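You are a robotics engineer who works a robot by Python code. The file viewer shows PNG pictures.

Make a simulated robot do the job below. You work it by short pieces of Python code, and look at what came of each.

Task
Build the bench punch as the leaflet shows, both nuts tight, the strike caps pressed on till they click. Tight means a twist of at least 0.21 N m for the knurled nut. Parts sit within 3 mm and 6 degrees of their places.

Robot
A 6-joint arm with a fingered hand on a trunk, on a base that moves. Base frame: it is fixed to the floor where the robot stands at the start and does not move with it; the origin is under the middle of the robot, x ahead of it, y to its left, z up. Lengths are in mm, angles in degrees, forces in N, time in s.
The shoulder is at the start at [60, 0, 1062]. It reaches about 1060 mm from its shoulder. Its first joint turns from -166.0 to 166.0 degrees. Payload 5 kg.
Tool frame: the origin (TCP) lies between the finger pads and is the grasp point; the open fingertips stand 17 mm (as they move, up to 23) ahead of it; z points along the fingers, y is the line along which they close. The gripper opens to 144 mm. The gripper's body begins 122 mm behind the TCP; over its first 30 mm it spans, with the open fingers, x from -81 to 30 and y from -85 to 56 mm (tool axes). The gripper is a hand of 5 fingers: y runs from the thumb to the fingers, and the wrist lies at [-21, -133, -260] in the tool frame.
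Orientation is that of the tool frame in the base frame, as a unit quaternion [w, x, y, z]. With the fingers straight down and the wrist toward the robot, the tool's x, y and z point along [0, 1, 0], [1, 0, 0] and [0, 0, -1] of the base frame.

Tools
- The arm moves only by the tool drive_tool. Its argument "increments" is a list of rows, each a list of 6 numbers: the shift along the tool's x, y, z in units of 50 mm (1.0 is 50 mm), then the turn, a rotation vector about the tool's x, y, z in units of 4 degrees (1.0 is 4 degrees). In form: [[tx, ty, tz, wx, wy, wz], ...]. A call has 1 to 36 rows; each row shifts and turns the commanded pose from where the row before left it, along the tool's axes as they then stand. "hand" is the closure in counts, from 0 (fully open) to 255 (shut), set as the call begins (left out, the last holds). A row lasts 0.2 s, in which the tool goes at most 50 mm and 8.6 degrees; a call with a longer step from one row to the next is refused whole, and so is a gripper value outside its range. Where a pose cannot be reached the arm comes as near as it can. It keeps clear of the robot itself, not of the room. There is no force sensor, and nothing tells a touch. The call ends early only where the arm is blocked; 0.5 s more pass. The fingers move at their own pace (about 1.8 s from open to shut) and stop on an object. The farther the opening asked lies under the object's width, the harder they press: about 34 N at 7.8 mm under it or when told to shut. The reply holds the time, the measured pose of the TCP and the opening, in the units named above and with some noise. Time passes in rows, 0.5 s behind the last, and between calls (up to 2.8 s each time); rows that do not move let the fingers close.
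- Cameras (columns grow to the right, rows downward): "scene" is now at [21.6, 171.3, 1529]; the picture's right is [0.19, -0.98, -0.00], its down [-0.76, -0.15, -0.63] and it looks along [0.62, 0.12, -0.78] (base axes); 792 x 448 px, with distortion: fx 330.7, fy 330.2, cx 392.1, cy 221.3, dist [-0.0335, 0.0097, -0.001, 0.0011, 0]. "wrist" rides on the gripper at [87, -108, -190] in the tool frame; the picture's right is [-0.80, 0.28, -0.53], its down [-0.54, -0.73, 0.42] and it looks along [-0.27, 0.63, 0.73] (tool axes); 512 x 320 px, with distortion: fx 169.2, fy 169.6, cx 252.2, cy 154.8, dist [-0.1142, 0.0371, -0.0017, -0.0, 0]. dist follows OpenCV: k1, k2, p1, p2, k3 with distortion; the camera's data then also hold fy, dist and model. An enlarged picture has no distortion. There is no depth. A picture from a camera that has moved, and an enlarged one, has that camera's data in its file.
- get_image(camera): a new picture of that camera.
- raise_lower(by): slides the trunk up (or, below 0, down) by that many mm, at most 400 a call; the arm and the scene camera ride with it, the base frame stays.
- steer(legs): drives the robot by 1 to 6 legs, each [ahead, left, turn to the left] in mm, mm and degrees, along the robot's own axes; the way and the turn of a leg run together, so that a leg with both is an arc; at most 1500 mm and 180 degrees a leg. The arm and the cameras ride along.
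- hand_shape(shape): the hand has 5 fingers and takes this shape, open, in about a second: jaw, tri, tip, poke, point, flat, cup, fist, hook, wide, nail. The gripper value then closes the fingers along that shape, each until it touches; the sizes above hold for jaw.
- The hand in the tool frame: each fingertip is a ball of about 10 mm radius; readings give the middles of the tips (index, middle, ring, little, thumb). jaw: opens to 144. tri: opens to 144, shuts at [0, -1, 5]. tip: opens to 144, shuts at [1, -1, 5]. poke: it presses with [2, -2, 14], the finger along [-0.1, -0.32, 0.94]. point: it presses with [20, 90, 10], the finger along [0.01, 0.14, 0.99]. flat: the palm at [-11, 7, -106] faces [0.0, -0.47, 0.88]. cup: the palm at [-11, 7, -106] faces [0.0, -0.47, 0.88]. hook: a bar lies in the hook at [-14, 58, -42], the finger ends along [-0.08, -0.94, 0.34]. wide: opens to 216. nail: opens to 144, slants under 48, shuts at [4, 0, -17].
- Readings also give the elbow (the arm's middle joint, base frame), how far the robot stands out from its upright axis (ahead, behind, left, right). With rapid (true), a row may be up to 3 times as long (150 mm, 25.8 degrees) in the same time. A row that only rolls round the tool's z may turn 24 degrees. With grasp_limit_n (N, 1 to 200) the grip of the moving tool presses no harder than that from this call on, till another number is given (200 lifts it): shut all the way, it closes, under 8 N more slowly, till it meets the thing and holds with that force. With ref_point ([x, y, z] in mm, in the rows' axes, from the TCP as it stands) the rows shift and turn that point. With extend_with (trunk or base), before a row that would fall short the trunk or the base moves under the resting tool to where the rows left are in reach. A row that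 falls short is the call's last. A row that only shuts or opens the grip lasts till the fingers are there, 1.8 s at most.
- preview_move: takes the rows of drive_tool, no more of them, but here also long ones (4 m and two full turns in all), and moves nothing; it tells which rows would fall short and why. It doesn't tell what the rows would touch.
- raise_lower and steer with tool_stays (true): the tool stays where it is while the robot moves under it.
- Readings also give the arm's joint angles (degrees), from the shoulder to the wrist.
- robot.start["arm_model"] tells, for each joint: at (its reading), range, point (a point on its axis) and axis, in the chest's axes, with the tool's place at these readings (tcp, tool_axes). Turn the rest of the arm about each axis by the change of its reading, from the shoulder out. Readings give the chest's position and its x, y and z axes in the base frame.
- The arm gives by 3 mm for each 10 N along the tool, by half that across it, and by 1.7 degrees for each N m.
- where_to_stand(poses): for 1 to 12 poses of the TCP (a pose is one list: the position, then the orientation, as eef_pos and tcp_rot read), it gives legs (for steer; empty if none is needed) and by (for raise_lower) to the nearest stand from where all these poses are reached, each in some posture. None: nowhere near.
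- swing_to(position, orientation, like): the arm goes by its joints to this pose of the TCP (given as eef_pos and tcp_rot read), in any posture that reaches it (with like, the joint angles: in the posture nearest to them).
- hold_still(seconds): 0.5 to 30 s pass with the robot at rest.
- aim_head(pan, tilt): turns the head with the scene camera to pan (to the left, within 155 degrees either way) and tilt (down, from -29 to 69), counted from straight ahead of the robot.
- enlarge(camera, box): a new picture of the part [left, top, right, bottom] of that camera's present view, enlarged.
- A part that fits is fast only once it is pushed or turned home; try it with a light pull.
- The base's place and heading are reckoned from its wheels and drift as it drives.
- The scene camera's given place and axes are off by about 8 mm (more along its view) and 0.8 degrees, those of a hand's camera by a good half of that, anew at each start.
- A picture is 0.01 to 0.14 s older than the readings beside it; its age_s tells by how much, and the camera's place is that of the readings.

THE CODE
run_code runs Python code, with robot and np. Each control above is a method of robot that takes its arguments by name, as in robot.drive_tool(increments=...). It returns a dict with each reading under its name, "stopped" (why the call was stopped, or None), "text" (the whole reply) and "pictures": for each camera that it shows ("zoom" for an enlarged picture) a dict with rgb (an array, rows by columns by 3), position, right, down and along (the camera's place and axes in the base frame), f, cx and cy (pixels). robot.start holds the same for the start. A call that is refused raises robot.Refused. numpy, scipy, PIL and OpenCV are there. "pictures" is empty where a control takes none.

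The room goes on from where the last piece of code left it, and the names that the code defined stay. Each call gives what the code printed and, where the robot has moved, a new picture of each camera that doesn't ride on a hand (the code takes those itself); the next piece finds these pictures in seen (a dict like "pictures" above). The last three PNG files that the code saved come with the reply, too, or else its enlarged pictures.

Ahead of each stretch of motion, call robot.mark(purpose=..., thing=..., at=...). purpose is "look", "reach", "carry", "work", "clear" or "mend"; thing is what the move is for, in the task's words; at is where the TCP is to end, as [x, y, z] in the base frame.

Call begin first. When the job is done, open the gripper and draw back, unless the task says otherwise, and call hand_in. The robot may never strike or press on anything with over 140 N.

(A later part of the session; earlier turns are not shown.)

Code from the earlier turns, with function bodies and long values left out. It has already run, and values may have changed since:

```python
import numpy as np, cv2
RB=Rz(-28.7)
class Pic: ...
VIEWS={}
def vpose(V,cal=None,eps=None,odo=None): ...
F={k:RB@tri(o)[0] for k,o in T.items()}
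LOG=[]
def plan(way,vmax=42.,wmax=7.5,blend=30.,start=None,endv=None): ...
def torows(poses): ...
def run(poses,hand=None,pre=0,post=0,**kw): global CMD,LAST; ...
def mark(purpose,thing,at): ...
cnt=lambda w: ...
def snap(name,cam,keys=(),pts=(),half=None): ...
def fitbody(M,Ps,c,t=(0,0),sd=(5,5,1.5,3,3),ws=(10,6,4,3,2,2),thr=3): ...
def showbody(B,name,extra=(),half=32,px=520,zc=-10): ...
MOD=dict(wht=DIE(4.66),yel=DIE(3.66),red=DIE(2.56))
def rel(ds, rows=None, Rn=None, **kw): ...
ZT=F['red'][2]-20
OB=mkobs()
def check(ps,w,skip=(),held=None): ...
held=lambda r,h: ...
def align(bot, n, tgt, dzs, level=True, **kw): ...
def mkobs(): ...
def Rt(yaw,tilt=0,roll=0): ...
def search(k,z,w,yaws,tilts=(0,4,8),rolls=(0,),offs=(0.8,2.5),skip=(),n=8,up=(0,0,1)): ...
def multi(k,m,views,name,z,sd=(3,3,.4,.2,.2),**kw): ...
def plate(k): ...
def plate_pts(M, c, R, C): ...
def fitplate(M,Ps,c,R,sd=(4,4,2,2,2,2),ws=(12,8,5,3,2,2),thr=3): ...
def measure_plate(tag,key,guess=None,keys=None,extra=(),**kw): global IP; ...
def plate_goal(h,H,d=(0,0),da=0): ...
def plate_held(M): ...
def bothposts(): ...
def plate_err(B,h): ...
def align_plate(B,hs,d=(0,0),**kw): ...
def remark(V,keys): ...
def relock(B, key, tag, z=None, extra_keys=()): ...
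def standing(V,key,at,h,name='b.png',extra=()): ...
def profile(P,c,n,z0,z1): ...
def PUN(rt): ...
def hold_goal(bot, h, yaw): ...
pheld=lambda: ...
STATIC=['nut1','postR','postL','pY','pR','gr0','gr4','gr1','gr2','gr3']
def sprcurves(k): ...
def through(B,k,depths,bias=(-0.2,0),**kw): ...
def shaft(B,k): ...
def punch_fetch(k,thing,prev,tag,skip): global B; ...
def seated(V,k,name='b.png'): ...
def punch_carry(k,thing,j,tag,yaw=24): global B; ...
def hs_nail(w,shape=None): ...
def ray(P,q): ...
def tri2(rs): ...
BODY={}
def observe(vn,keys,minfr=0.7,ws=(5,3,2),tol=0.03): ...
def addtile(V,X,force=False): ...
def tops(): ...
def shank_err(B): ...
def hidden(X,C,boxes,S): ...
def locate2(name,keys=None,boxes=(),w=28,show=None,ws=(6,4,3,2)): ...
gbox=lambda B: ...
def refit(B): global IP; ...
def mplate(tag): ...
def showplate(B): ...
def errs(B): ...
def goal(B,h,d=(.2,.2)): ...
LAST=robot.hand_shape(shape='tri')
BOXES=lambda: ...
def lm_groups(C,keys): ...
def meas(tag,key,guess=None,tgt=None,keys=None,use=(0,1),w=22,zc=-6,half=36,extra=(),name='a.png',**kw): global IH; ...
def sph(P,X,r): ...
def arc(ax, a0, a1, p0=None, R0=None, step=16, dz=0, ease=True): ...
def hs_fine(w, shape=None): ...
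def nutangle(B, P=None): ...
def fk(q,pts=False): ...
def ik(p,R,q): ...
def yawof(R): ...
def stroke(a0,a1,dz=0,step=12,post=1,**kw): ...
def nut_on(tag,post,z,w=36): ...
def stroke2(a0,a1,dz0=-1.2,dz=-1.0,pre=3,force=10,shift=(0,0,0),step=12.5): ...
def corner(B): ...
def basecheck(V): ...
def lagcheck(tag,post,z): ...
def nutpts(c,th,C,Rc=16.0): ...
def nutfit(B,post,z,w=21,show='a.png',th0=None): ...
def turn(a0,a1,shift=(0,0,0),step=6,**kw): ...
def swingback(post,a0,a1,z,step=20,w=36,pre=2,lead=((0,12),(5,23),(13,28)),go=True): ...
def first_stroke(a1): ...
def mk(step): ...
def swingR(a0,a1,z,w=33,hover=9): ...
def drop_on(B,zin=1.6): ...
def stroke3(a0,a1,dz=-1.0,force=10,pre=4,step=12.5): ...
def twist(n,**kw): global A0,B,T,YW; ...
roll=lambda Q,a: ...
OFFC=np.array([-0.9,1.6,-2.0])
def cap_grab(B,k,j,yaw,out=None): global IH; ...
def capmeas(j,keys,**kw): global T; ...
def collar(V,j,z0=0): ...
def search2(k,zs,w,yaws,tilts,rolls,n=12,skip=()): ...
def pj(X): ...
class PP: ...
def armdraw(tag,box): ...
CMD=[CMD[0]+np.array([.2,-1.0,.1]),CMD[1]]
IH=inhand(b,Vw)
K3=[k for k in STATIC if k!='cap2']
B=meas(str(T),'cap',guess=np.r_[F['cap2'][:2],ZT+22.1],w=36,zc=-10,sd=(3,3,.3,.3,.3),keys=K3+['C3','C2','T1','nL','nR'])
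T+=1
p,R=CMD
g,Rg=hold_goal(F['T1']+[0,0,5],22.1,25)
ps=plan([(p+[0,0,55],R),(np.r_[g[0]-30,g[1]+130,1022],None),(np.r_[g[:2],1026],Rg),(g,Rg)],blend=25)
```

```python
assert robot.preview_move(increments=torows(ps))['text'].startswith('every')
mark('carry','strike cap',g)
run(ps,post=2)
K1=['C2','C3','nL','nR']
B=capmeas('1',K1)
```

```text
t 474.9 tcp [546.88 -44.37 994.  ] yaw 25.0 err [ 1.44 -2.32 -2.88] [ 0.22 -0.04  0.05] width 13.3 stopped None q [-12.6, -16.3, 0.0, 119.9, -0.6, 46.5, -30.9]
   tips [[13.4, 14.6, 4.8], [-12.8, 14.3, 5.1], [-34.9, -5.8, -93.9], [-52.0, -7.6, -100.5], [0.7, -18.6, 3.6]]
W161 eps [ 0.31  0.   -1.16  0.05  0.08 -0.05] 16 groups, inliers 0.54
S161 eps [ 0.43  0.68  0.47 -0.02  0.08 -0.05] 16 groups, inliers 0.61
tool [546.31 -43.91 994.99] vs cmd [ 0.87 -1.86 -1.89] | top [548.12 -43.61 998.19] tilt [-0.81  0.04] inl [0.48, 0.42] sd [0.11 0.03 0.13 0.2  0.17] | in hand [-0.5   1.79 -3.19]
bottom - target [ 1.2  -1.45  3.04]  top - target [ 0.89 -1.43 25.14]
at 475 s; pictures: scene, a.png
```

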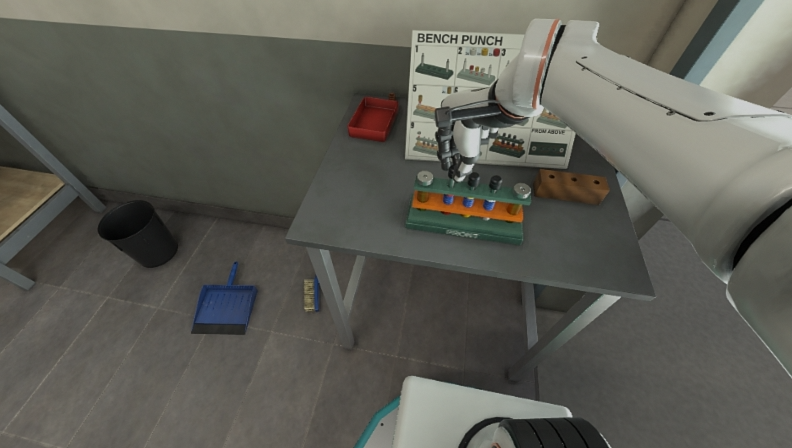

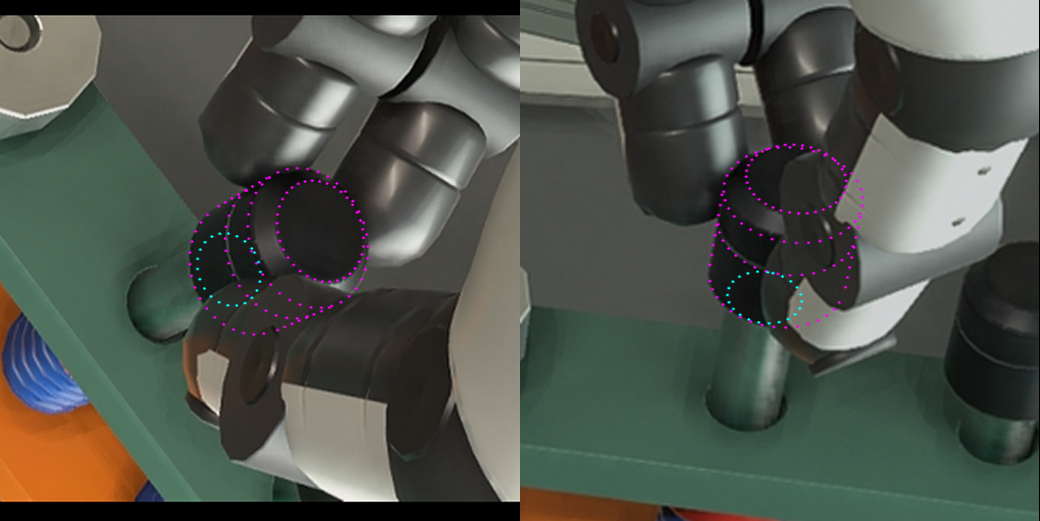

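```python
mark('carry','strike cap',CMD[0]+[-1.2,1.45,-9.5])
align(B['bot'],B['n'],F['T1'],[2.5,.8,-1.5,-4,-6.5],post=1)
B=capmeas('1',K1)
```

```text
t 476.3 tcp [547.53 -42.34 986.  ] yaw 25.1 err [ 3.01 -1.72 -1.38] [-0.03  0.05  0.08] width 13.3 stopped None q [-12.8, -15.5, 0.0, 120.3, -0.6, 46.1, -30.6]
   tips [[13.4, 14.6, 4.8], [-12.8, 14.3, 5.1], [-34.9, -5.8, -93.9], [-52.0, -7.6, -100.5], [0.7, -18.6, 3.6]]
W162 eps [ 0.84 -0.3  -0.03  0.06  0.11 -0.06] 15 groups, inliers 0.52
S162 eps [ 0.52  0.71  0.74 -0.    0.08 -0.07] 16 groups, inliers 0.57
tool [545.7  -43.06 985.57] vs cmd [ 1.18 -2.44 -1.8 ] | top [547.31 -42.72 989.03] tilt [0.06 0.28] inl [0.49, 0.41] sd [0.12 0.04 0.14 0.21 0.17] | in hand [-0.37  1.57 -3.47]
bottom - target [ 0.05 -0.65 -6.11]  top - target [ 0.08 -0.54 15.99]
at 476 s; pictures: scene, a.png
```

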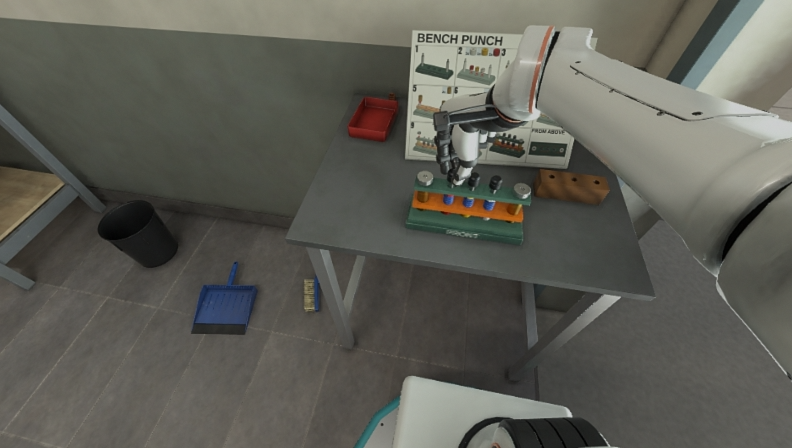

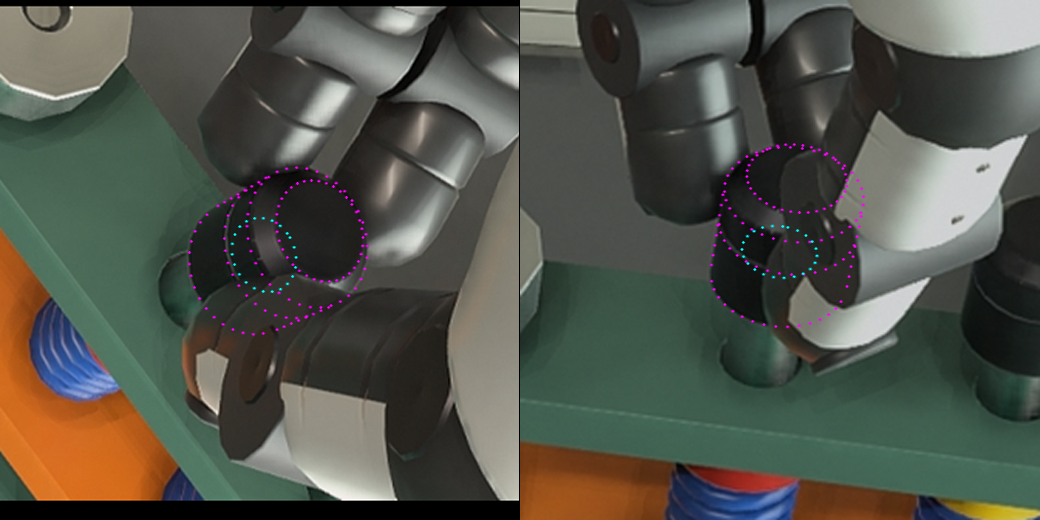

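```python
for c,Rr,h,r in LOG[-26:]:
    print(round(r['time'],1) if 'time' in r else '',c,round(yawof(Rr),1),h,r['width'],RB@np.array(r['eef_pos'])-c)
print(CMD[1])
```

```text
[ 549.11 -124.4   985.06] -49.8 None 13.6 [-1.34 -1.64  1.54]
 [ 549.11 -124.4   981.06] -49.8 255 11.7 [-0.94 -1.74  2.64]
 [ 549.11 -124.4   977.06] -49.8 None 11.5 [-0.07 -0.16  4.04]
 [ 547.91 -123.5   974.06] -49.8 None 11.0 [ 0.86 -0.92  5.84]
 [ 547.91 -123.5   971.06] -49.8 None 10.9 [ 0.94 -1.19  8.54]
 [ 547.91 -123.5   968.06] -49.8 None 10.9 [-0.31 -1.19 12.54]
 [ 547.91 -123.5   982.36] -49.8 None 10.3 [-1.3  -0.08 -0.46]
 [ 547.71 -123.1   984.56] -49.8 None 9.7 [-0.58 -0.99 -2.26]
 [ 547.71 -123.1   984.56] -49.8 204 31.0 [-1.06  0.42 -0.36]
 [ 770. -374.  945.] 0.0 None 30.9 [-2.48 -1.4  -0.4 ]
 [ 963.33 -370.82  888.99] 0.0 None 30.9 [ 0.08 -0.78 -1.19]
 [ 967.33 -370.82  862.99] 0.0 None 29.6 [-0.46 -1.53  5.91]
 [ 967.33 -370.82  862.99] 0.0 255 13.7 [ 0.93 -0.24  0.51]
 [ 775. -374.  942.] 0.0 None 13.0 [ 1.05  0.65 -0.9 ]
 [549.44 -82.93 998.04] 24.9 None 11.9 [ 0.65 -1.39 -0.44]
 [548.94 -82.68 986.9 ] 25.1 None 11.9 [ 0.28 -0.94  0.4 ]
 [547.45 -83.18 981.9 ] 25.1 255 9.1 [-0.63 -1.29  1.7 ]
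 [547.85 -82.28 972.9 ] 25.1 None 9.1 [ 0.39 -0.01  9.2 ]
 [547.85 -82.28 970.9 ] 25.1 None 9.4 [ 0.53  0.03 10.9 ]
 [547.85 -82.28 985.9 ] 25.1 None 8.7 [-0.97 -0.63 -3.1 ]
 [547.85 -82.28 982.4 ] 25.1 204 33.4 [ 0.56 -0.32  1.3 ]
 [471.4  229.34 876.86] 25.0 191 36.3 [-0.26  0.66  1.34]
 [470.65 230.5  862.54] 25.0 None 36.3 [ 1.16 -0.3  -1.34]
 [470.   230.76 862.54] 25.0 255 12.7 [ 1.36 -0.76 -1.34]
 [545.43 -42.05 996.88] 25.0 None 13.3 [ 1.44 -2.32 -2.88]
 [544.53 -40.62 987.38] 25.0 None 13.3 [ 3.01 -1.72 -1.38]
[[-0.42  0.91 -0.  ]
 [ 0.91  0.42 -0.  ]
 [ 0.   -0.01 -1.  ]]
at 476 s; pictures: none, as the robot has not moved
```

```python
mark('work','strike cap',CMD[0]+[.3,.7,-14.5])
rel([[.1,.2,-1],[.2,.5,-2.5],[.3,.7,-4]],post=1,hand=255,grasp_limit_n=28)
B=capmeas('1',K1)
```

```text
t 477.7 tcp [545.84 -41.07 982.6 ] yaw 25.1 err [ 1.01 -1.15 -0.78] [-0.03  0.05  0.08] width 13.0 stopped None q [-12.8, -15.3, 0.0, 120.6, -0.3, 45.4, -30.6]
   tips [[12.1, 13.7, 5.6], [-13.7, 13.8, 4.2], [-35.7, -5.8, -92.0], [-52.0, -7.6, -100.5], [0.2, -17.6, 3.9]]
W163 eps [-0.78 -0.57 -0.45 -0.02  0.17 -0.02] 15 groups, inliers 0.52
S163 eps [ 0.56  0.69  0.6  -0.02  0.09 -0.06] 16 groups, inliers 0.60
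tool [546.56 -42.38 981.6 ] vs cmd [ 1.73 -2.46 -1.78] | top [548.8  -41.83 985.47] tilt [0.42 2.16] inl [0.48, 0.39] sd [0.12 0.04 0.14 0.22 0.17] | in hand [-0.45  2.24 -3.89]
bottom - target [ 1.41 -0.48 -9.66]  top - target [ 1.57  0.36 12.42]
at 478 s; pictures: scene, a.png
```

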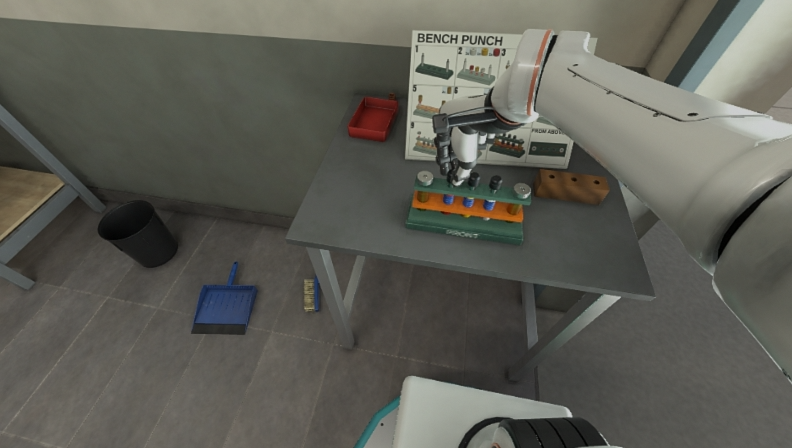

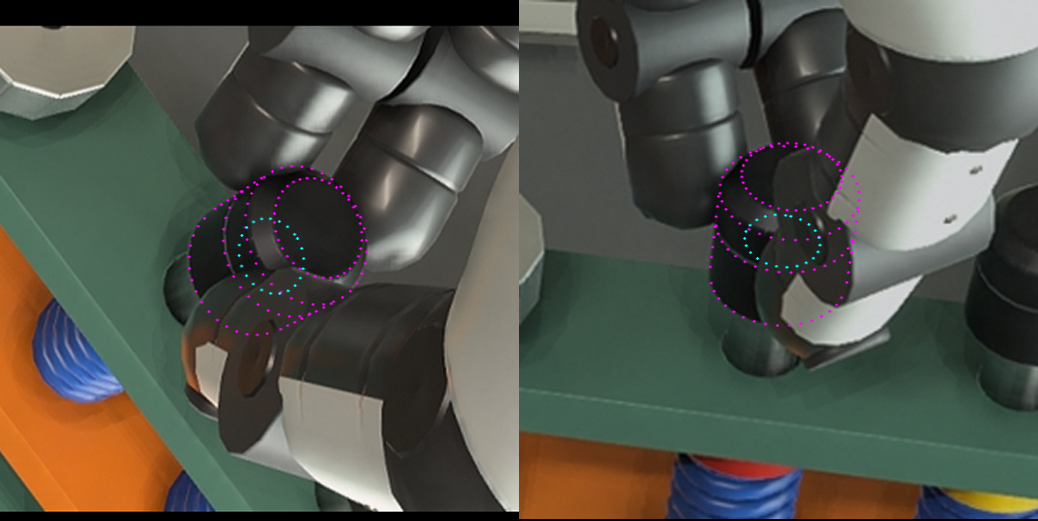

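```python
rel([[-.9,-.1,-1.5],[-1.3,-.1,-4.5],[-1.3,-.1,-8],[-1.3,-.1,-11]],post=1)
B=capmeas('1',K1)
```

```text
t 478.7 tcp [545.15 -41.49 980.  ] yaw 25.2 err [ 1.62 -1.47  7.62] [ 0.27 -0.6   0.19] width 12.7 stopped None q [-12.9, -15.4, 0.0, 121.4, 0.3, 44.1, -30.4]
   tips [[12.1, 13.7, 5.6], [-13.2, 12.6, 3.6], [-35.7, -5.8, -92.0], [-52.0, -7.6, -100.5], [-0.5, -17.7, 3.0]]
W164 eps [-0.1   0.2   0.74  0.01  0.13 -0.07] 14 groups, inliers 0.56
S164 eps [ 0.78  0.65  0.63 -0.    0.09 -0.05] 16 groups, inliers 0.59
tool [546.01 -41.96 979.23] vs cmd [ 2.49 -1.95  6.85] | top [548.34 -42.07 984.9 ] tilt [1.79 0.29] inl [0.42, 0.46] sd [0.13 0.04 0.15 0.22 0.16] | in hand [-1.08  2.08 -5.66]
bottom - target [  0.42  -0.   -10.24]  top - target [ 1.11  0.11 11.85]
at 479 s; pictures: scene, a.png
```

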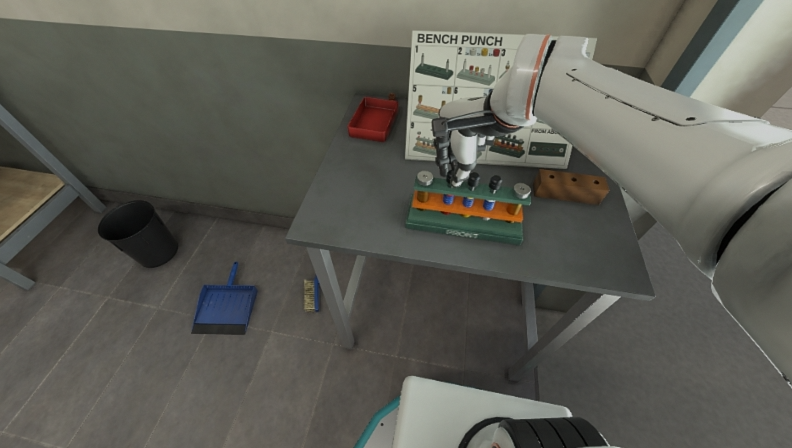

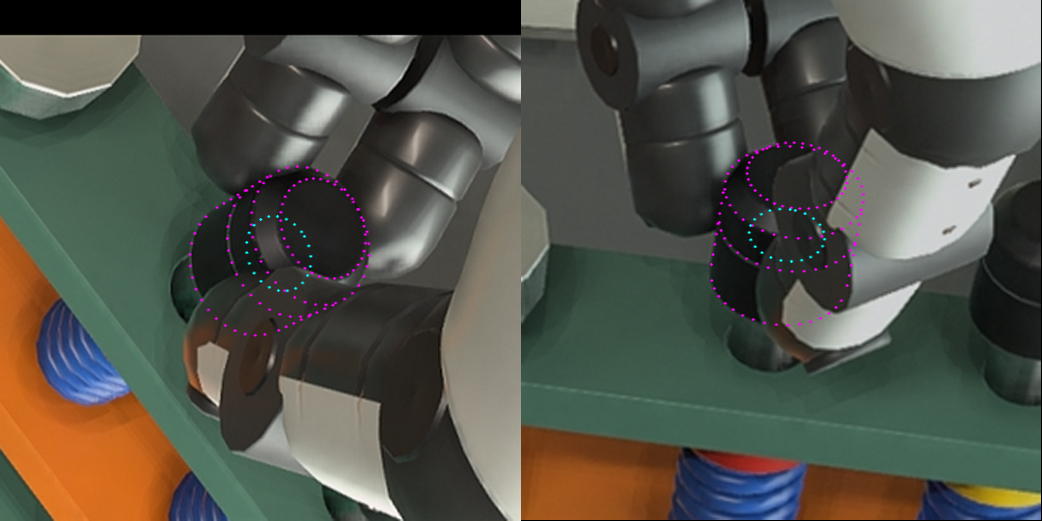

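```python
rel([[-.3,0,-2]],post=0)
mark('work','strike cap',CMD[0]+[0,0,16])
rel([[0,0,5],[0,0,10.5],[0,0,14],[0,0,16]],post=1)
B=capmeas('1',K1)
```

```text
t 479.1 tcp [544.73 -41.83 979.8 ] yaw 25.2 err [ 1.51 -1.82  9.42] [ 0.19 -0.68  0.19] width 12.6 stopped None q [-12.8, -15.6, 0.0, 121.6, 0.5, 43.9, -30.5]
   tips [[12.1, 13.7, 5.6], [-13.2, 12.6, 3.6], [-35.7, -5.8, -92.0], [-52.0, -7.6, -100.5], [-0.5, -17.7, 3.0]]
t 480.4 tcp [545.54 -41.82 981.1 ] yaw 25.1 err [ 2.31 -1.8  -5.28] [ 0.05 -0.03  0.08] width 10.4 stopped None q [-12.8, -15.6, 0.0, 120.9, -0.3, 45.4, -30.5]
   tips [[13.2, 14.2, 6.2], [-13.5, 14.0, 4.9], [-35.7, -5.8, -92.0], [-52.0, -7.6, -100.5], [0.5, -16.7, 3.8]]
W165 eps [ 0.59  0.58 -0.07  0.03  0.17  0.1 ] 15 groups, inliers 0.53
S165 eps [ 0.59  0.66  0.56 -0.02  0.09 -0.05] 16 groups, inliers 0.59
tool [545.07 -42.64 981.68] vs cmd [ 1.84 -2.63 -4.7 ] | top [548.13 -42.08 985.02] tilt [2.96 1.12] inl [0.39, 0.4] sd [0.12 0.04 0.15 0.22 0.18] | in hand [-0.79  2.99 -3.37]
bottom - target [ -0.24  -0.34 -10.09]  top - target [ 0.9   0.1  11.98]
at 480 s; pictures: scene, a.png
```

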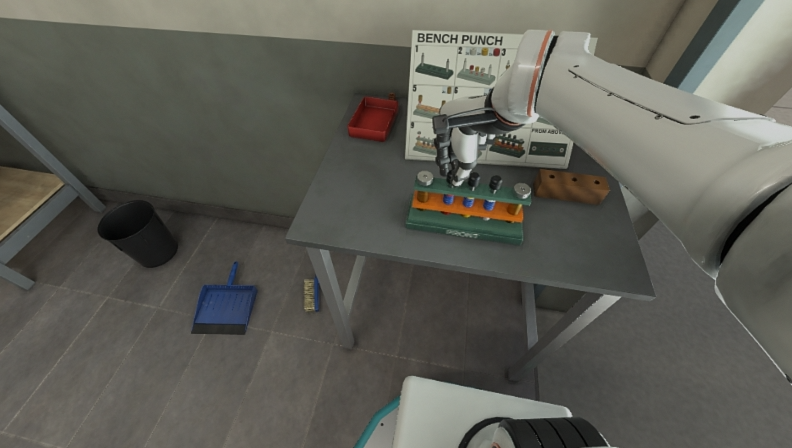

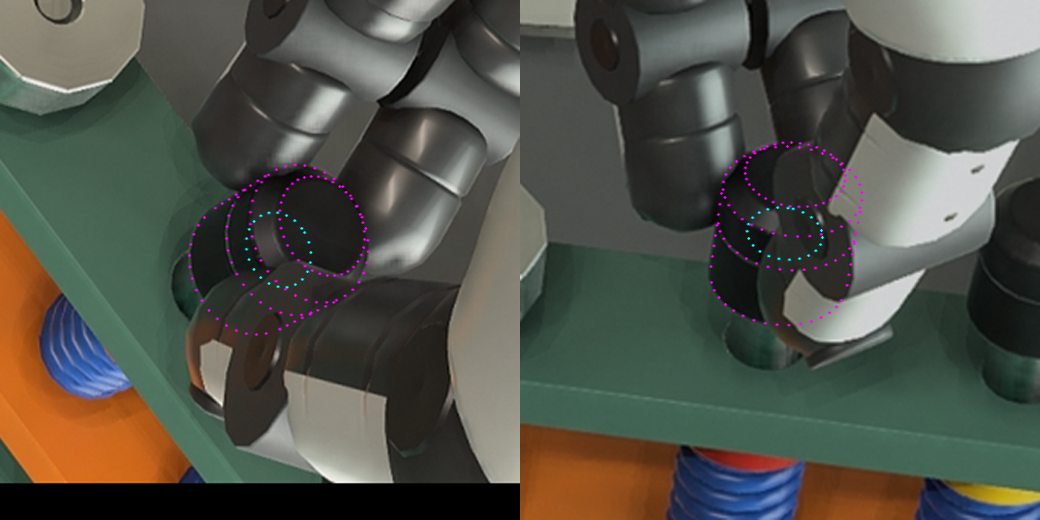

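```python
OB['C1']=('cyl',F['T1'][:2],11.2,ZT,985);F['C1']=np.r_[F['T1'][:2],984.5];BODY['C1']=BODY['C3']
p,R=CMD;p=p+[0,0,-3.5]
end=np.array([455.,-150,1085])
ps=plan([(p+[0,0,55],R),(end,Rt(15))],blend=25,start=(p,R))
allp=[(p,R)]+ps
check(allp,33)
assert robot.preview_move(increments=torows(allp))['text'].startswith('every')
mark('clear','strike cap',end)
rel([[0,0,-3.5]]*3,hand=cnt(30))
assert LAST['width']>26
run(ps,hand=cnt(36),post=2)
```

```text
7 rows; clearance [('C1', 3.2), ('P1', 7.6), ('nL', 9.9), ('grIn', 17.6)] | would fall short: row 6, 7 (row 6: the arm would meet the robot's body; short by 28.0 mm and 2.0 degrees; the last pose is in reach with the trunk moved by 150.0 mm; with extend_with the robot looks for a place from which the rows are in reach)
Traceback (most recent call last):
  File "code248", line 7, in <module>
    assert robot.preview_move(increments=torows(allp))['text'].startswith('every')
           ~~~~~~~~~~~~~~~~~~~~~~~~~~~~~~~~~~~~~~~~~~~~~~~~~~~~~~~~~~~~~~^^^^^^^^^
AssertionError
at 480 s; pictures: scene
```

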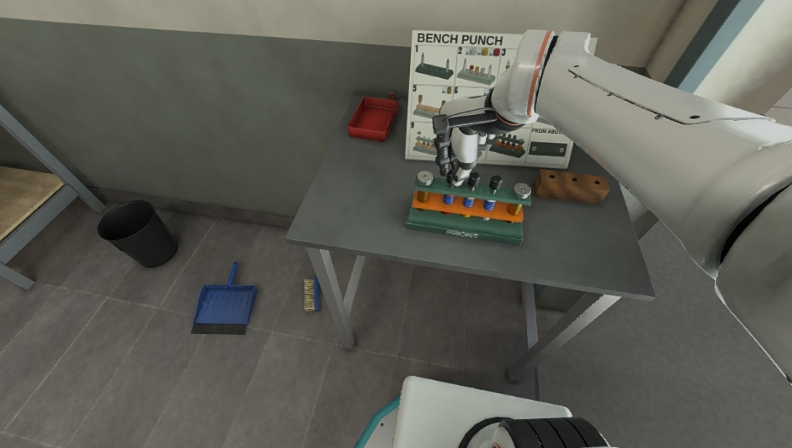

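```python
for end,yaw in (([540.,-190,1085],25),([520.,-190,1085],25),([520.,-220,1080],25),([540,-160,1100.],25)):
    ps=plan([(p+[0,0,55],R),(np.array(end),R)],blend=25,start=(p,R))
    print(end);check([(p,R)]+ps,33)
```

```text
[540.0, -190, 1085]
8 rows; clearance [('C1', 3.2), ('P1', 7.6), ('nL', 9.9), ('grIn', 17.6)] | every row is in reach
[520.0, -190, 1085]
8 rows; clearance [('C1', 3.2), ('P1', 7.6), ('nL', 9.9), ('grIn', 17.6)] | every row is in reach
[520.0, -220, 1080]
8 rows; clearance [('C1', 3.2), ('P1', 7.6), ('nL', 9.9), ('grIn', 17.6)] | every row is in reach
[540, -160, 1100.0]
7 rows; clearance [('C1', 3.2), ('P1', 7.6), ('nL', 9.9), ('grIn', 17.6)] | every row is in reach
at 480 s; pictures: scene
```

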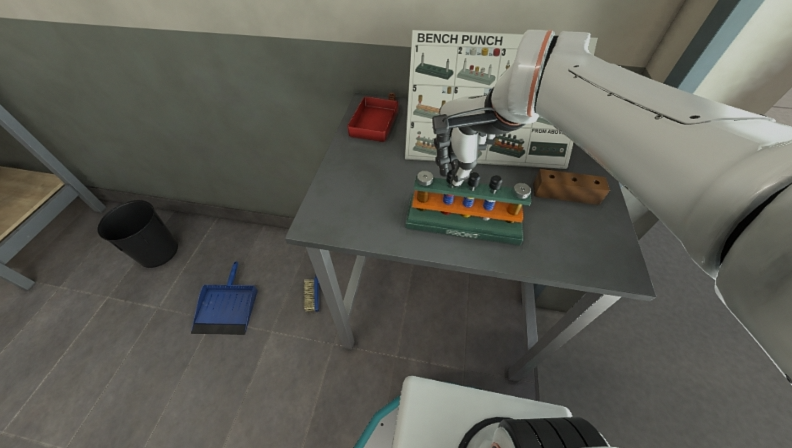

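```python
end=np.array([520.,-220,1080])
ps=plan([(p+[0,0,55],R),(end,R)],blend=25,start=(p,R))
assert robot.preview_move(increments=torows([(p,R)]+ps))['text'].startswith('every')
mark('clear','strike cap',end)
rel([[0,0,-3.5]]*3,hand=cnt(30))
assert LAST['width']>26
run(ps,hand=cnt(45),post=2)
from PIL import Image
z=robot.enlarge(camera='scene',box=[395,160,545,250])['pictures']['zoom'];Image.fromarray(z['rgb']).save('a.png')
z=robot.enlarge(camera='scene',box=[400,25,605,175])['pictures']['zoom'];Image.fromarray(z['rgb']).save('b.png')
w=robot.get_image(camera='wrist')['pictures']['wrist'];Image.fromarray(w['rgb']).resize((1024,640)).save('c.png')
```

```text
t 481.5 tcp [545.42 -41.41 979.2 ] yaw 25.1 err [ 2.19 -1.4  -3.68] [-0.03  0.05  0.08] width 29.3 stopped None q [-12.8, -15.5, 0.0, 121.1, -0.2, 45.2, -30.6]
   tips [[12.0, 25.9, 6.0], [-12.2, 25.6, 5.0], [-35.7, -8.2, -89.3], [-52.8, -9.5, -96.4], [-0.8, -26.8, 3.9]]
t 484.1 tcp [ 522.14 -224.07 1075.2 ] yaw 25.1 err [ 2.14 -4.07 -4.8 ] [-0.03  0.05  0.08] width 44.7 stopped None q [18.0, -19.0, 0.0, 110.7, 6.8, 73.7, -70.6]
   tips [[13.0, 33.0, 6.0], [-13.2, 32.8, 4.8], [-35.9, -10.2, -78.5], [-52.6, -12.3, -87.9], [0.4, -33.7, 3.6]]
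at 484 s; pictures: scene, a.png, b.png, c.png
```

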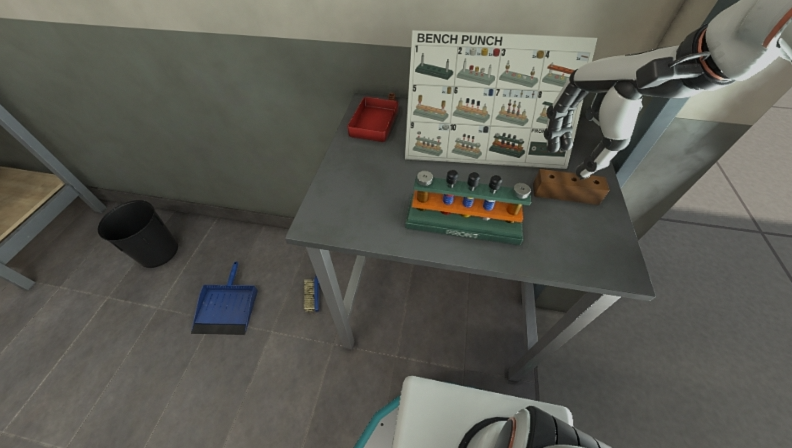

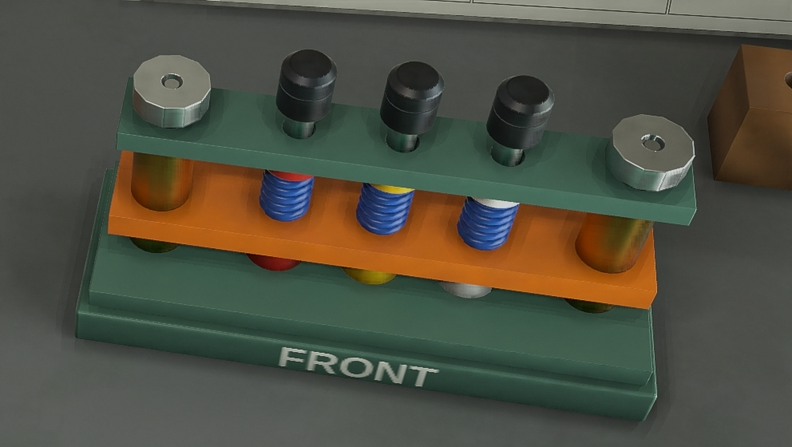

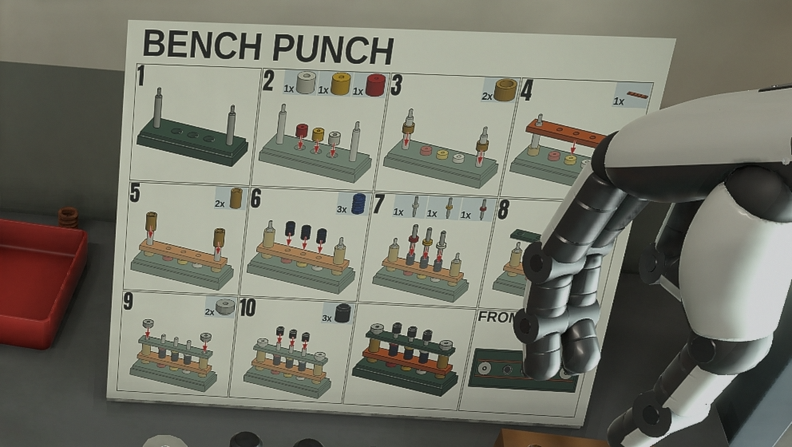

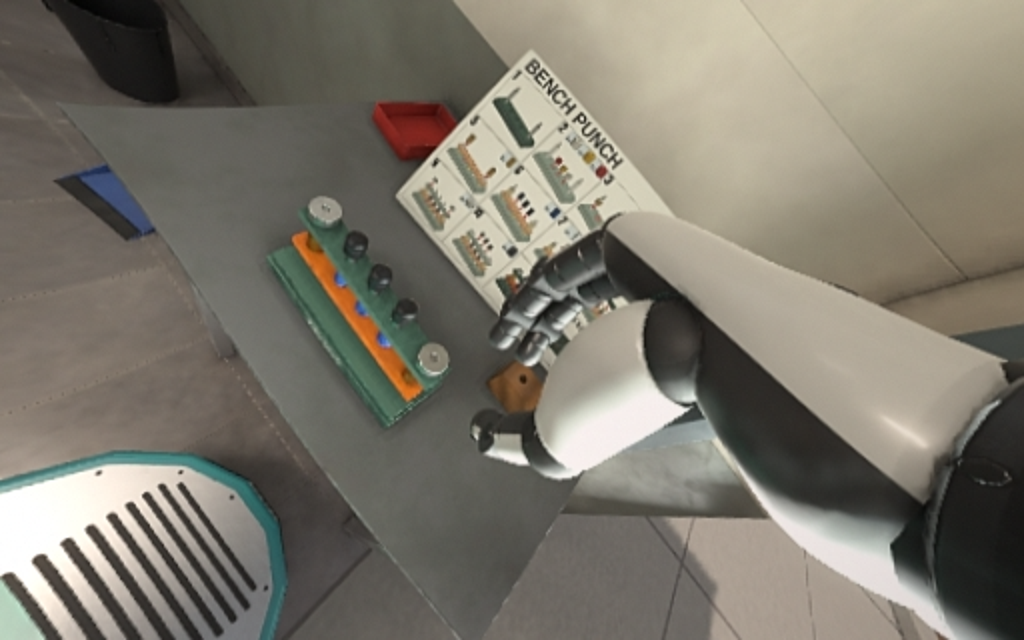

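```python
Vs_=[]
for nm,cam in (('Wend','wrist'),('Send','scene')):
    V=snap(nm,cam)
    locate2(nm,keys=['nL','nR'],boxes=BOXES(),w=45,ws=(12,9,6,4,3,2),quiet=True)
    Vs_.append(V)
for j in '123':
    Ps=[]
    for V in Vs_:
        addtile(V,F['C'+j]+[0,0,-10],True);Ps.append(Pic(V['tiles'][-1],*vpose(V)))
    b=fitbody(MOD['cap'],Ps,F['C'+j],sd=(3,3,3,4,4),thr=2)
    print(j,'top',b['c'],'- T',b['c']-F['T'+j],'tilt',b['t'],b['inl'],b['sd'])
    showbody(b,{'1':'a.png','2':'b.png','3':'c.png'}[j],(),half=42,zc=-14)
```

```text
(B, post, z, w=21, show='a.png', th0=None)
Wend eps [ 0.82 -0.27  1.83 -0.02  0.07 -0.07] 14 groups, inliers 0.64
Send eps [ 0.71  0.51  1.   -0.02  0.12 -0.03] 14 groups, inliers 0.70
1 top [547.25 -42.05 984.46] - T [ 0.02  0.13 11.42] tilt [-1.03  0.39] [0.57, 0.54] [0.06 0.04 0.07 0.21 0.2 ]
2 top [548.56 -83.71 984.34] - T [ 0.81 -0.04 11.34] tilt [-0.37  0.51] [0.49, 0.57] [0.06 0.04 0.07 0.22 0.19]
3 top [ 548.6  -125.94  984.6 ] - T [ 0.25 -0.26 11.64] tilt [-0.07  0.11] [0.54, 0.63] [0.06 0.03 0.07 0.2  0.17]
at 484 s; pictures: a.png, b.png, c.png
```

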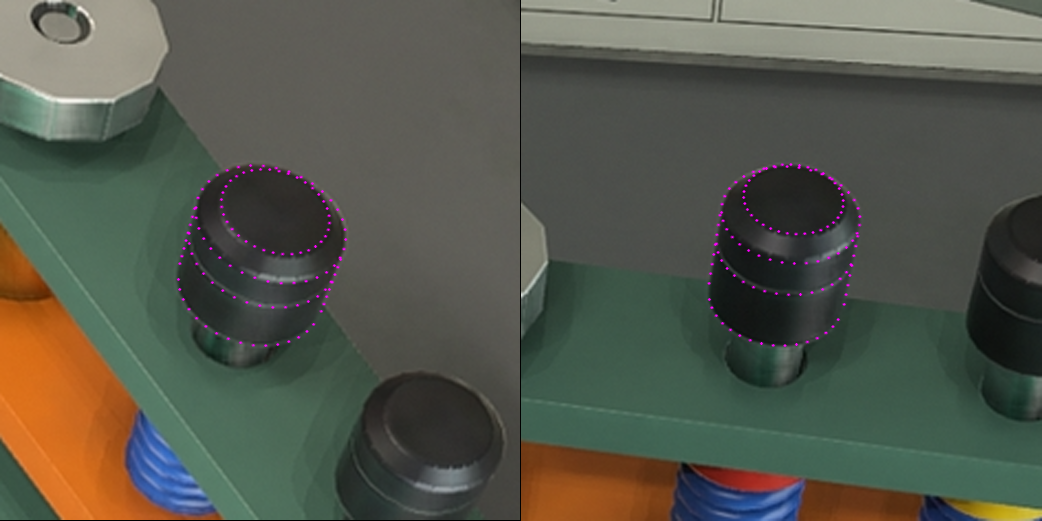

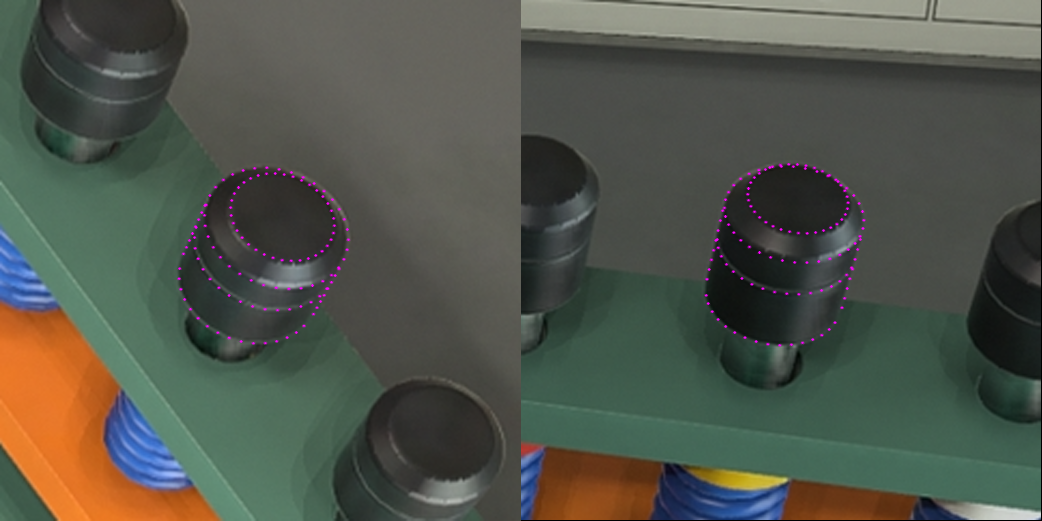

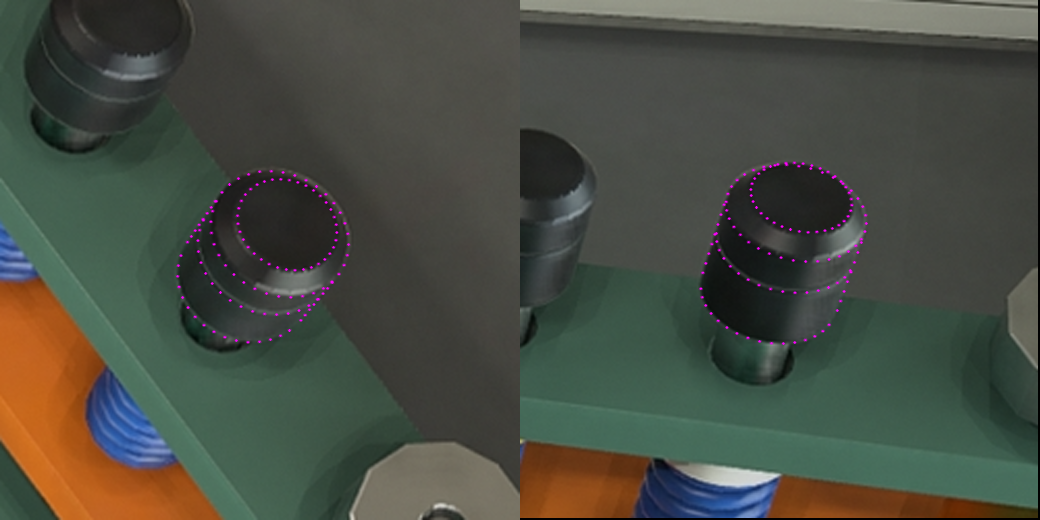

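```python
for k,post,nm in (('nL','postL','a.png'),('nR','postR','b.png')):
    Ps=[]
    for V in Vs_:
        addtile(V,F[k]+[0,0,-4],True);Ps.append(Pic(V['tiles'][-1],*vpose(V)))
    nutfit({'Vw':Vs_[0],'Ps':Ps},post,964.4,w=45,show=nm)
s0=robot.start['pictures']['scene']['rgb'];s1=robot.get_image(camera='scene')['pictures']['scene']['rgb']
Image.fromarray(np.vstack([s0,s1])).save('c.png')
print(robot.start['pictures']['scene']['position'],robot.start['pictures']['scene']['along'])
```

```text
nut angle 26.2 z 964.72 r 16.13 [(np.float64(26.2), 153.0, 267), (np.float64(26.3), 146.0, 274), (np.float64(26.0), 136.0, 267), (np.float64(26.0), 136.0, 267)]
  nut angle 14.9 z 964.81 r 16.16 [(np.float64(14.9), 185.0, 267), (np.float64(14.9), 180.0, 267), (np.float64(14.9), 179.0, 267), (np.float64(7.0), 87.0, 267)]
[  21.6  171.3 1529. ] [ 0.62  0.12 -0.78]
at 484 s; pictures: a.png, b.png, c.png
```

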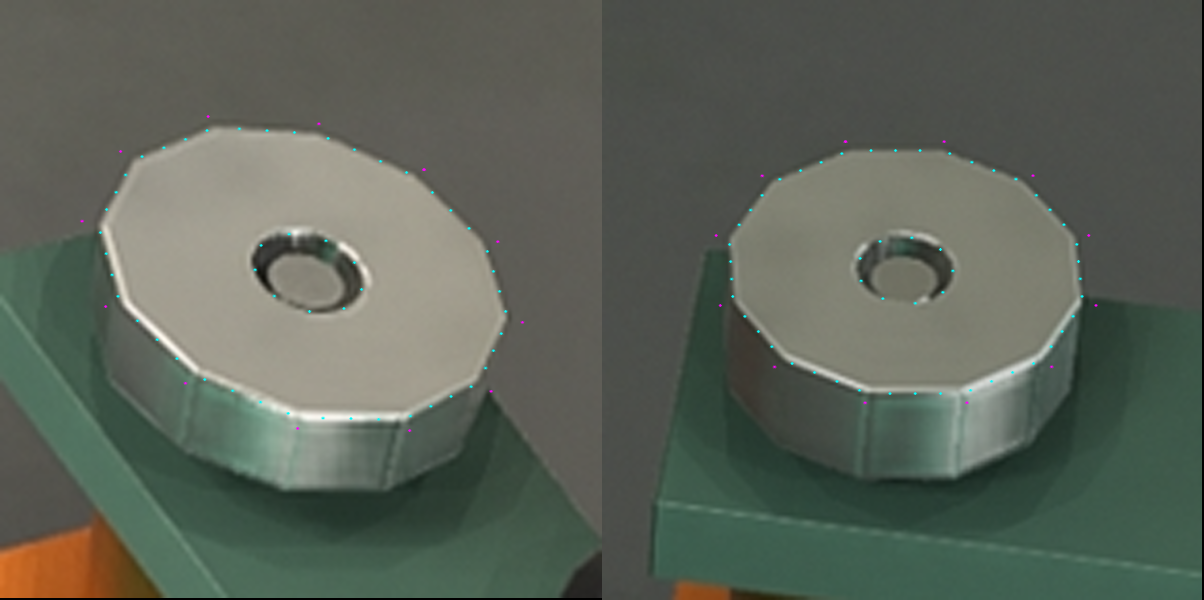

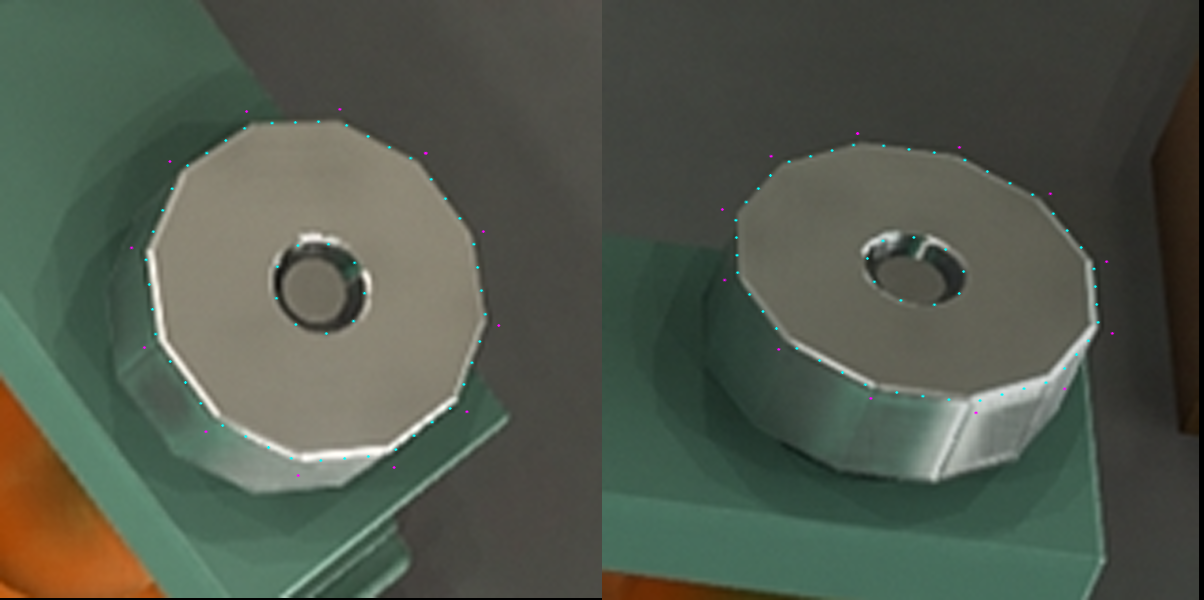

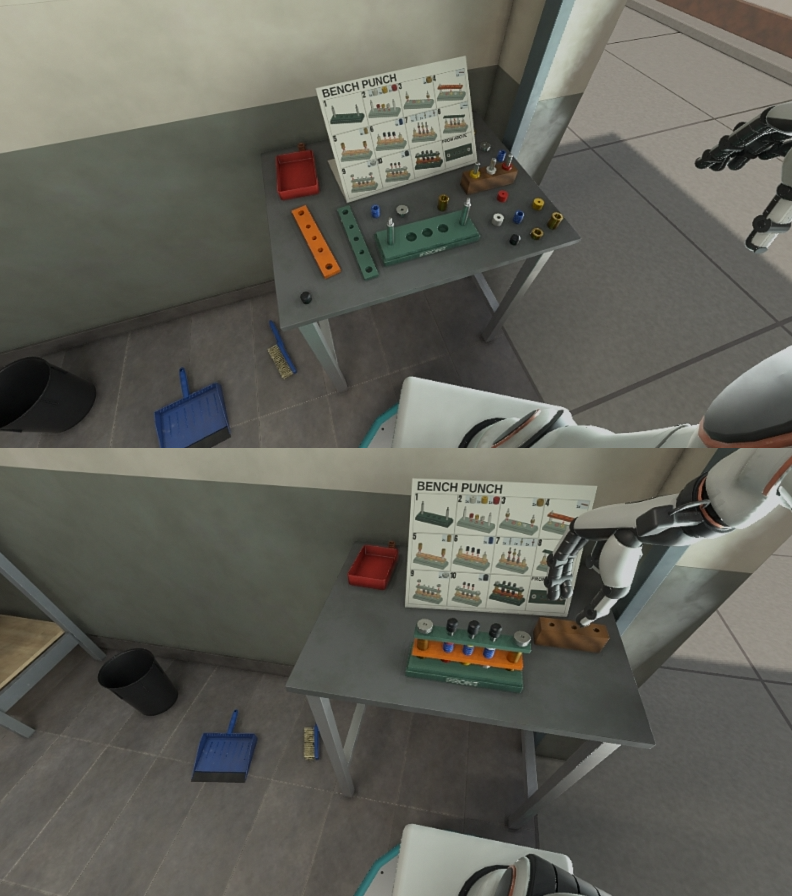

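```python
cands=[k for k,v in globals().items() if isinstance(v,dict) and 'Send' in v];print(cands)
VV=globals()[cands[0]]
names=[k for k in VV if k.startswith('S')][-32:]
def covers(V,X):
    out=[]
    for i,t in enumerate(V['tiles']):
        P=Pic(t,*vpose(V));q=P.proj(X)[0];h,w=t['rgb'].shape[:2] if 'rgb' in t else (448,792)
        m=22*P.f/np.linalg.norm(X-P.C)
        if m<q[0]<w-m and m<q[1]<h-m: out.append((i,round(P.f)))
    return out
for n in names: print(n,covers(VV[n],F['nL']),covers(VV[n],F['nR']))
```

```text
['VIEWS']
S135 [(2, 1959)] [(0, 1956)]
S136 [(2, 1959), (4, 1964)] [(0, 1956), (6, 1957), (7, 1963)]
S137 [(2, 1959), (4, 1964)] [(0, 1948), (6, 1957), (7, 1950)]
S138 [(2, 1959), (4, 1964)] [(0, 1948), (6, 1957), (7, 1950)]
S139 [(2, 1959), (4, 1964)] [(0, 1948), (6, 1957), (7, 1963)]
S140 [(2, 1959), (4, 1964)] [(0, 1948), (6, 1957), (7, 1950)]
S141 [(2, 1959), (4, 1964)] [(0, 1948), (6, 1957), (7, 1950)]
S142 [(2, 1959)] [(3, 1950), (6, 1950)]
S143 [(2, 1962)] [(0, 1953)]
S144 [(2, 1962)] [(0, 1955), (5, 1968)]
S145 [(2, 1962)] [(0, 1965), (5, 1968)]
S146 [(2, 1962)] [(0, 1966), (5, 1968)]
S147 [(2, 1962)] [(0, 1953), (5, 1968)]
S148 [(2, 1962)] [(0, 1953), (4, 1968)]
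S149 [(2, 1962)] [(0, 1953), (3, 1968)]
S150 [(2, 1962)] [(0, 1965), (5, 1968)]
S151 [(2, 1962)] [(0, 1965), (5, 1968)]
S152 [(2, 1962)] [(0, 1953)]
S153 [] []
S154 [] []
S155 [(0, 1955), (2, 1980)] [(0, 1955), (3, 1957)]
S156 [(0, 1955)] [(0, 1955)]
S157 [(0, 1972)] [(0, 1972), (3, 1950)]
S158 [(0, 1957)] [(0, 1957), (2, 1957)]
S159 [(0, 1955)] [(0, 1955)]
S160 [(1, 1957)] [(2, 1956)]
S161 [(0, 1957), (2, 1980)] [(1, 1956)]
S162 [(0, 1959)] [(1, 1956)]
S163 [(0, 1957)] [(1, 1956)]
S164 [(0, 1959)] [(1, 1956)]
S165 [(0, 1975)] [(1, 1956)]
Send [(0, 1962), (4, 1959), (5, 1970), (7, 1962)] [(1, 1956), (5, 1970), (6, 1953), (8, 1950)]
at 484 s; pictures: none, as the robot has not moved
```

```python
for k,post,th in (('nL','postL',25.5),('nR','postR',14.5)):
    for n in ('S143','S146','S150','S152','S155','S157','S161','S165','Send'):
        V=VIEWS[n];c=covers(V,F[k])
        if not c: continue
        print(k,n,end='')
        try: nutfit({'Vw':VIEWS['W'+n[1:]],'Ps':[Pic(V['tiles'][c[-1][0]],*vpose(V))]},post,964.4,w=30,show='tmp.jpg',th0=th)
        except Exception as e: print(' fail',e)
```

```text
nL S143  nut angle 25.6 z 964.80 r 16.17 [(np.float64(25.6), 90.0, 137)]
nL S146  nut angle 25.8 z 964.78 r 16.18 [(np.float64(25.8), 86.0, 137)]
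nL S150  nut angle 25.6 z 964.80 r 16.17 [(np.float64(25.6), 86.0, 137)]
nL S152  nut angle 25.9 z 964.76 r 16.18 [(np.float64(25.9), 86.0, 137)]
nL S155  nut angle 25.7 z 964.75 r 16.19 [(np.float64(25.7), 88.0, 137)]
nL S157  nut angle 25.9 z 964.78 r 16.18 [(np.float64(25.9), 89.0, 137)]
nL S161  nut angle 26.0 z 964.78 r 16.16 [(np.float64(26.0), 88.0, 137)]
nL S165  nut angle 26.1 z 964.77 r 16.16 [(np.float64(26.1), 89.0, 137)]
nL Send  nut angle 26.3 z 964.79 r 16.16 [(np.float64(26.3), 89.0, 137)]
nR S143  nut angle 14.7 z 964.73 r 16.16 [(np.float64(14.7), 79.0, 130)]
nR S146  nut angle 15.1 z 964.72 r 16.18 [(np.float64(15.1), 83.0, 130)]
nR S150  nut angle 14.7 z 964.70 r 16.15 [(np.float64(14.7), 84.0, 130)]
nR S152  nut angle 14.8 z 964.74 r 16.19 [(np.float64(14.8), 69.0, 130)]
nR S155  nut angle 15.2 z 964.63 r 16.18 [(np.float64(15.2), 78.0, 130)]
nR S157  nut angle 15.0 z 964.73 r 16.18 [(np.float64(15.0), 74.0, 130)]
nR S161  nut angle 15.1 z 964.72 r 16.16 [(np.float64(15.1), 79.0, 130)]
nR S165  nut angle 15.1 z 964.71 r 16.16 [(np.float64(15.1), 80.0, 130)]
nR Send  nut angle 15.0 z 964.79 r 16.17 [(np.float64(15.0), 83.0, 130)]
at 484 s; pictures: none, as the robot has not moved
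```

```python
import io,contextlib
for k,post,th in (('nL','postL',25.8),('nR','postR',14.9)):
    out=[]
    for n in names:
        V=VIEWS[n];c=covers(V,F[k]);vals=[]
        for i,_ in c:
            try:
                with contextlib.redirect_stdout(io.StringIO()):
                    vals.append(round(float(nutfit({'Vw':VIEWS['W'+n[1:]],'Ps':[Pic(V['tiles'][i],*vpose(V))]},post,964.6,w=30,show='tmp.jpg',th0=th)),1))
            except Exception as e: pass
        out.append((n,vals))
    print(k,out)
```

```text
nL [('S135', [25.8]), ('S136', [25.7, 25.8]), ('S137', [25.5, 25.7]), ('S138', [25.6, 25.6]), ('S139', [25.8, 25.7]), ('S140', [26.0, 25.9]), ('S141', [26.0, 25.7]), ('S142', [26.1]), ('S143', [25.6]), ('S144', [25.8]), ('S145', [25.7]), ('S146', [25.9]), ('S147', [25.8]), ('S148', [25.7]), ('S149', [26.2]), ('S150', [25.6]), ('S151', [25.8]), ('S152', [26.0]), ('S153', []), ('S154', []), ('S155', [25.6, 25.7]), ('S156', [25.7]), ('S157', [25.9]), ('S158', [26.0]), ('S159', [26.2]), ('S160', [23.8]), ('S161', [25.8, 26.1]), ('S162', [26.1]), ('S163', [26.0]), ('S164', [26.0]), ('S165', [26.0]), ('Send', [26.1, 26.3, 26.2, 26.3])]
nR [('S135', [24.1]), ('S136', [7.7, 8.0, 7.2]), ('S137', [23.3, 23.7, 24.1]), ('S138', [12.6, 12.0, 11.9]), ('S139', [16.6, 17.5, 16.4]), ('S140', [22.8, 22.7, 22.5]), ('S141', [14.6, 14.1, 14.5]), ('S142', [14.9, 14.2]), ('S143', [14.7]), ('S144', [14.9, 14.7]), ('S145', [14.7, 14.8]), ('S146', [15.2, 15.1]), ('S147', [15.1, 14.9]), ('S148', [14.9, 15.0]), ('S149', [15.0, 14.8]), ('S150', [15.0, 14.7]), ('S151', [14.8, 14.8]), ('S152', [14.7]), ('S153', []), ('S154', []), ('S155', [15.0, 15.2]), ('S156', [15.2]), ('S157', [15.3, 15.1]), ('S158', [15.1, 15.2]), ('S159', [14.9]), ('S160', [14.9]), ('S161', [15.0]), ('S162', [15.1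]), ('S163', [15.5]), ('S164', [15.3]), ('S165', [15.2]), ('Send', [15.3, 15.1, 15.2, 14.9])]
at 484 s; pictures: none, as the robot has not moved
```

Request:
hand_in()

```text
Handed in.
```

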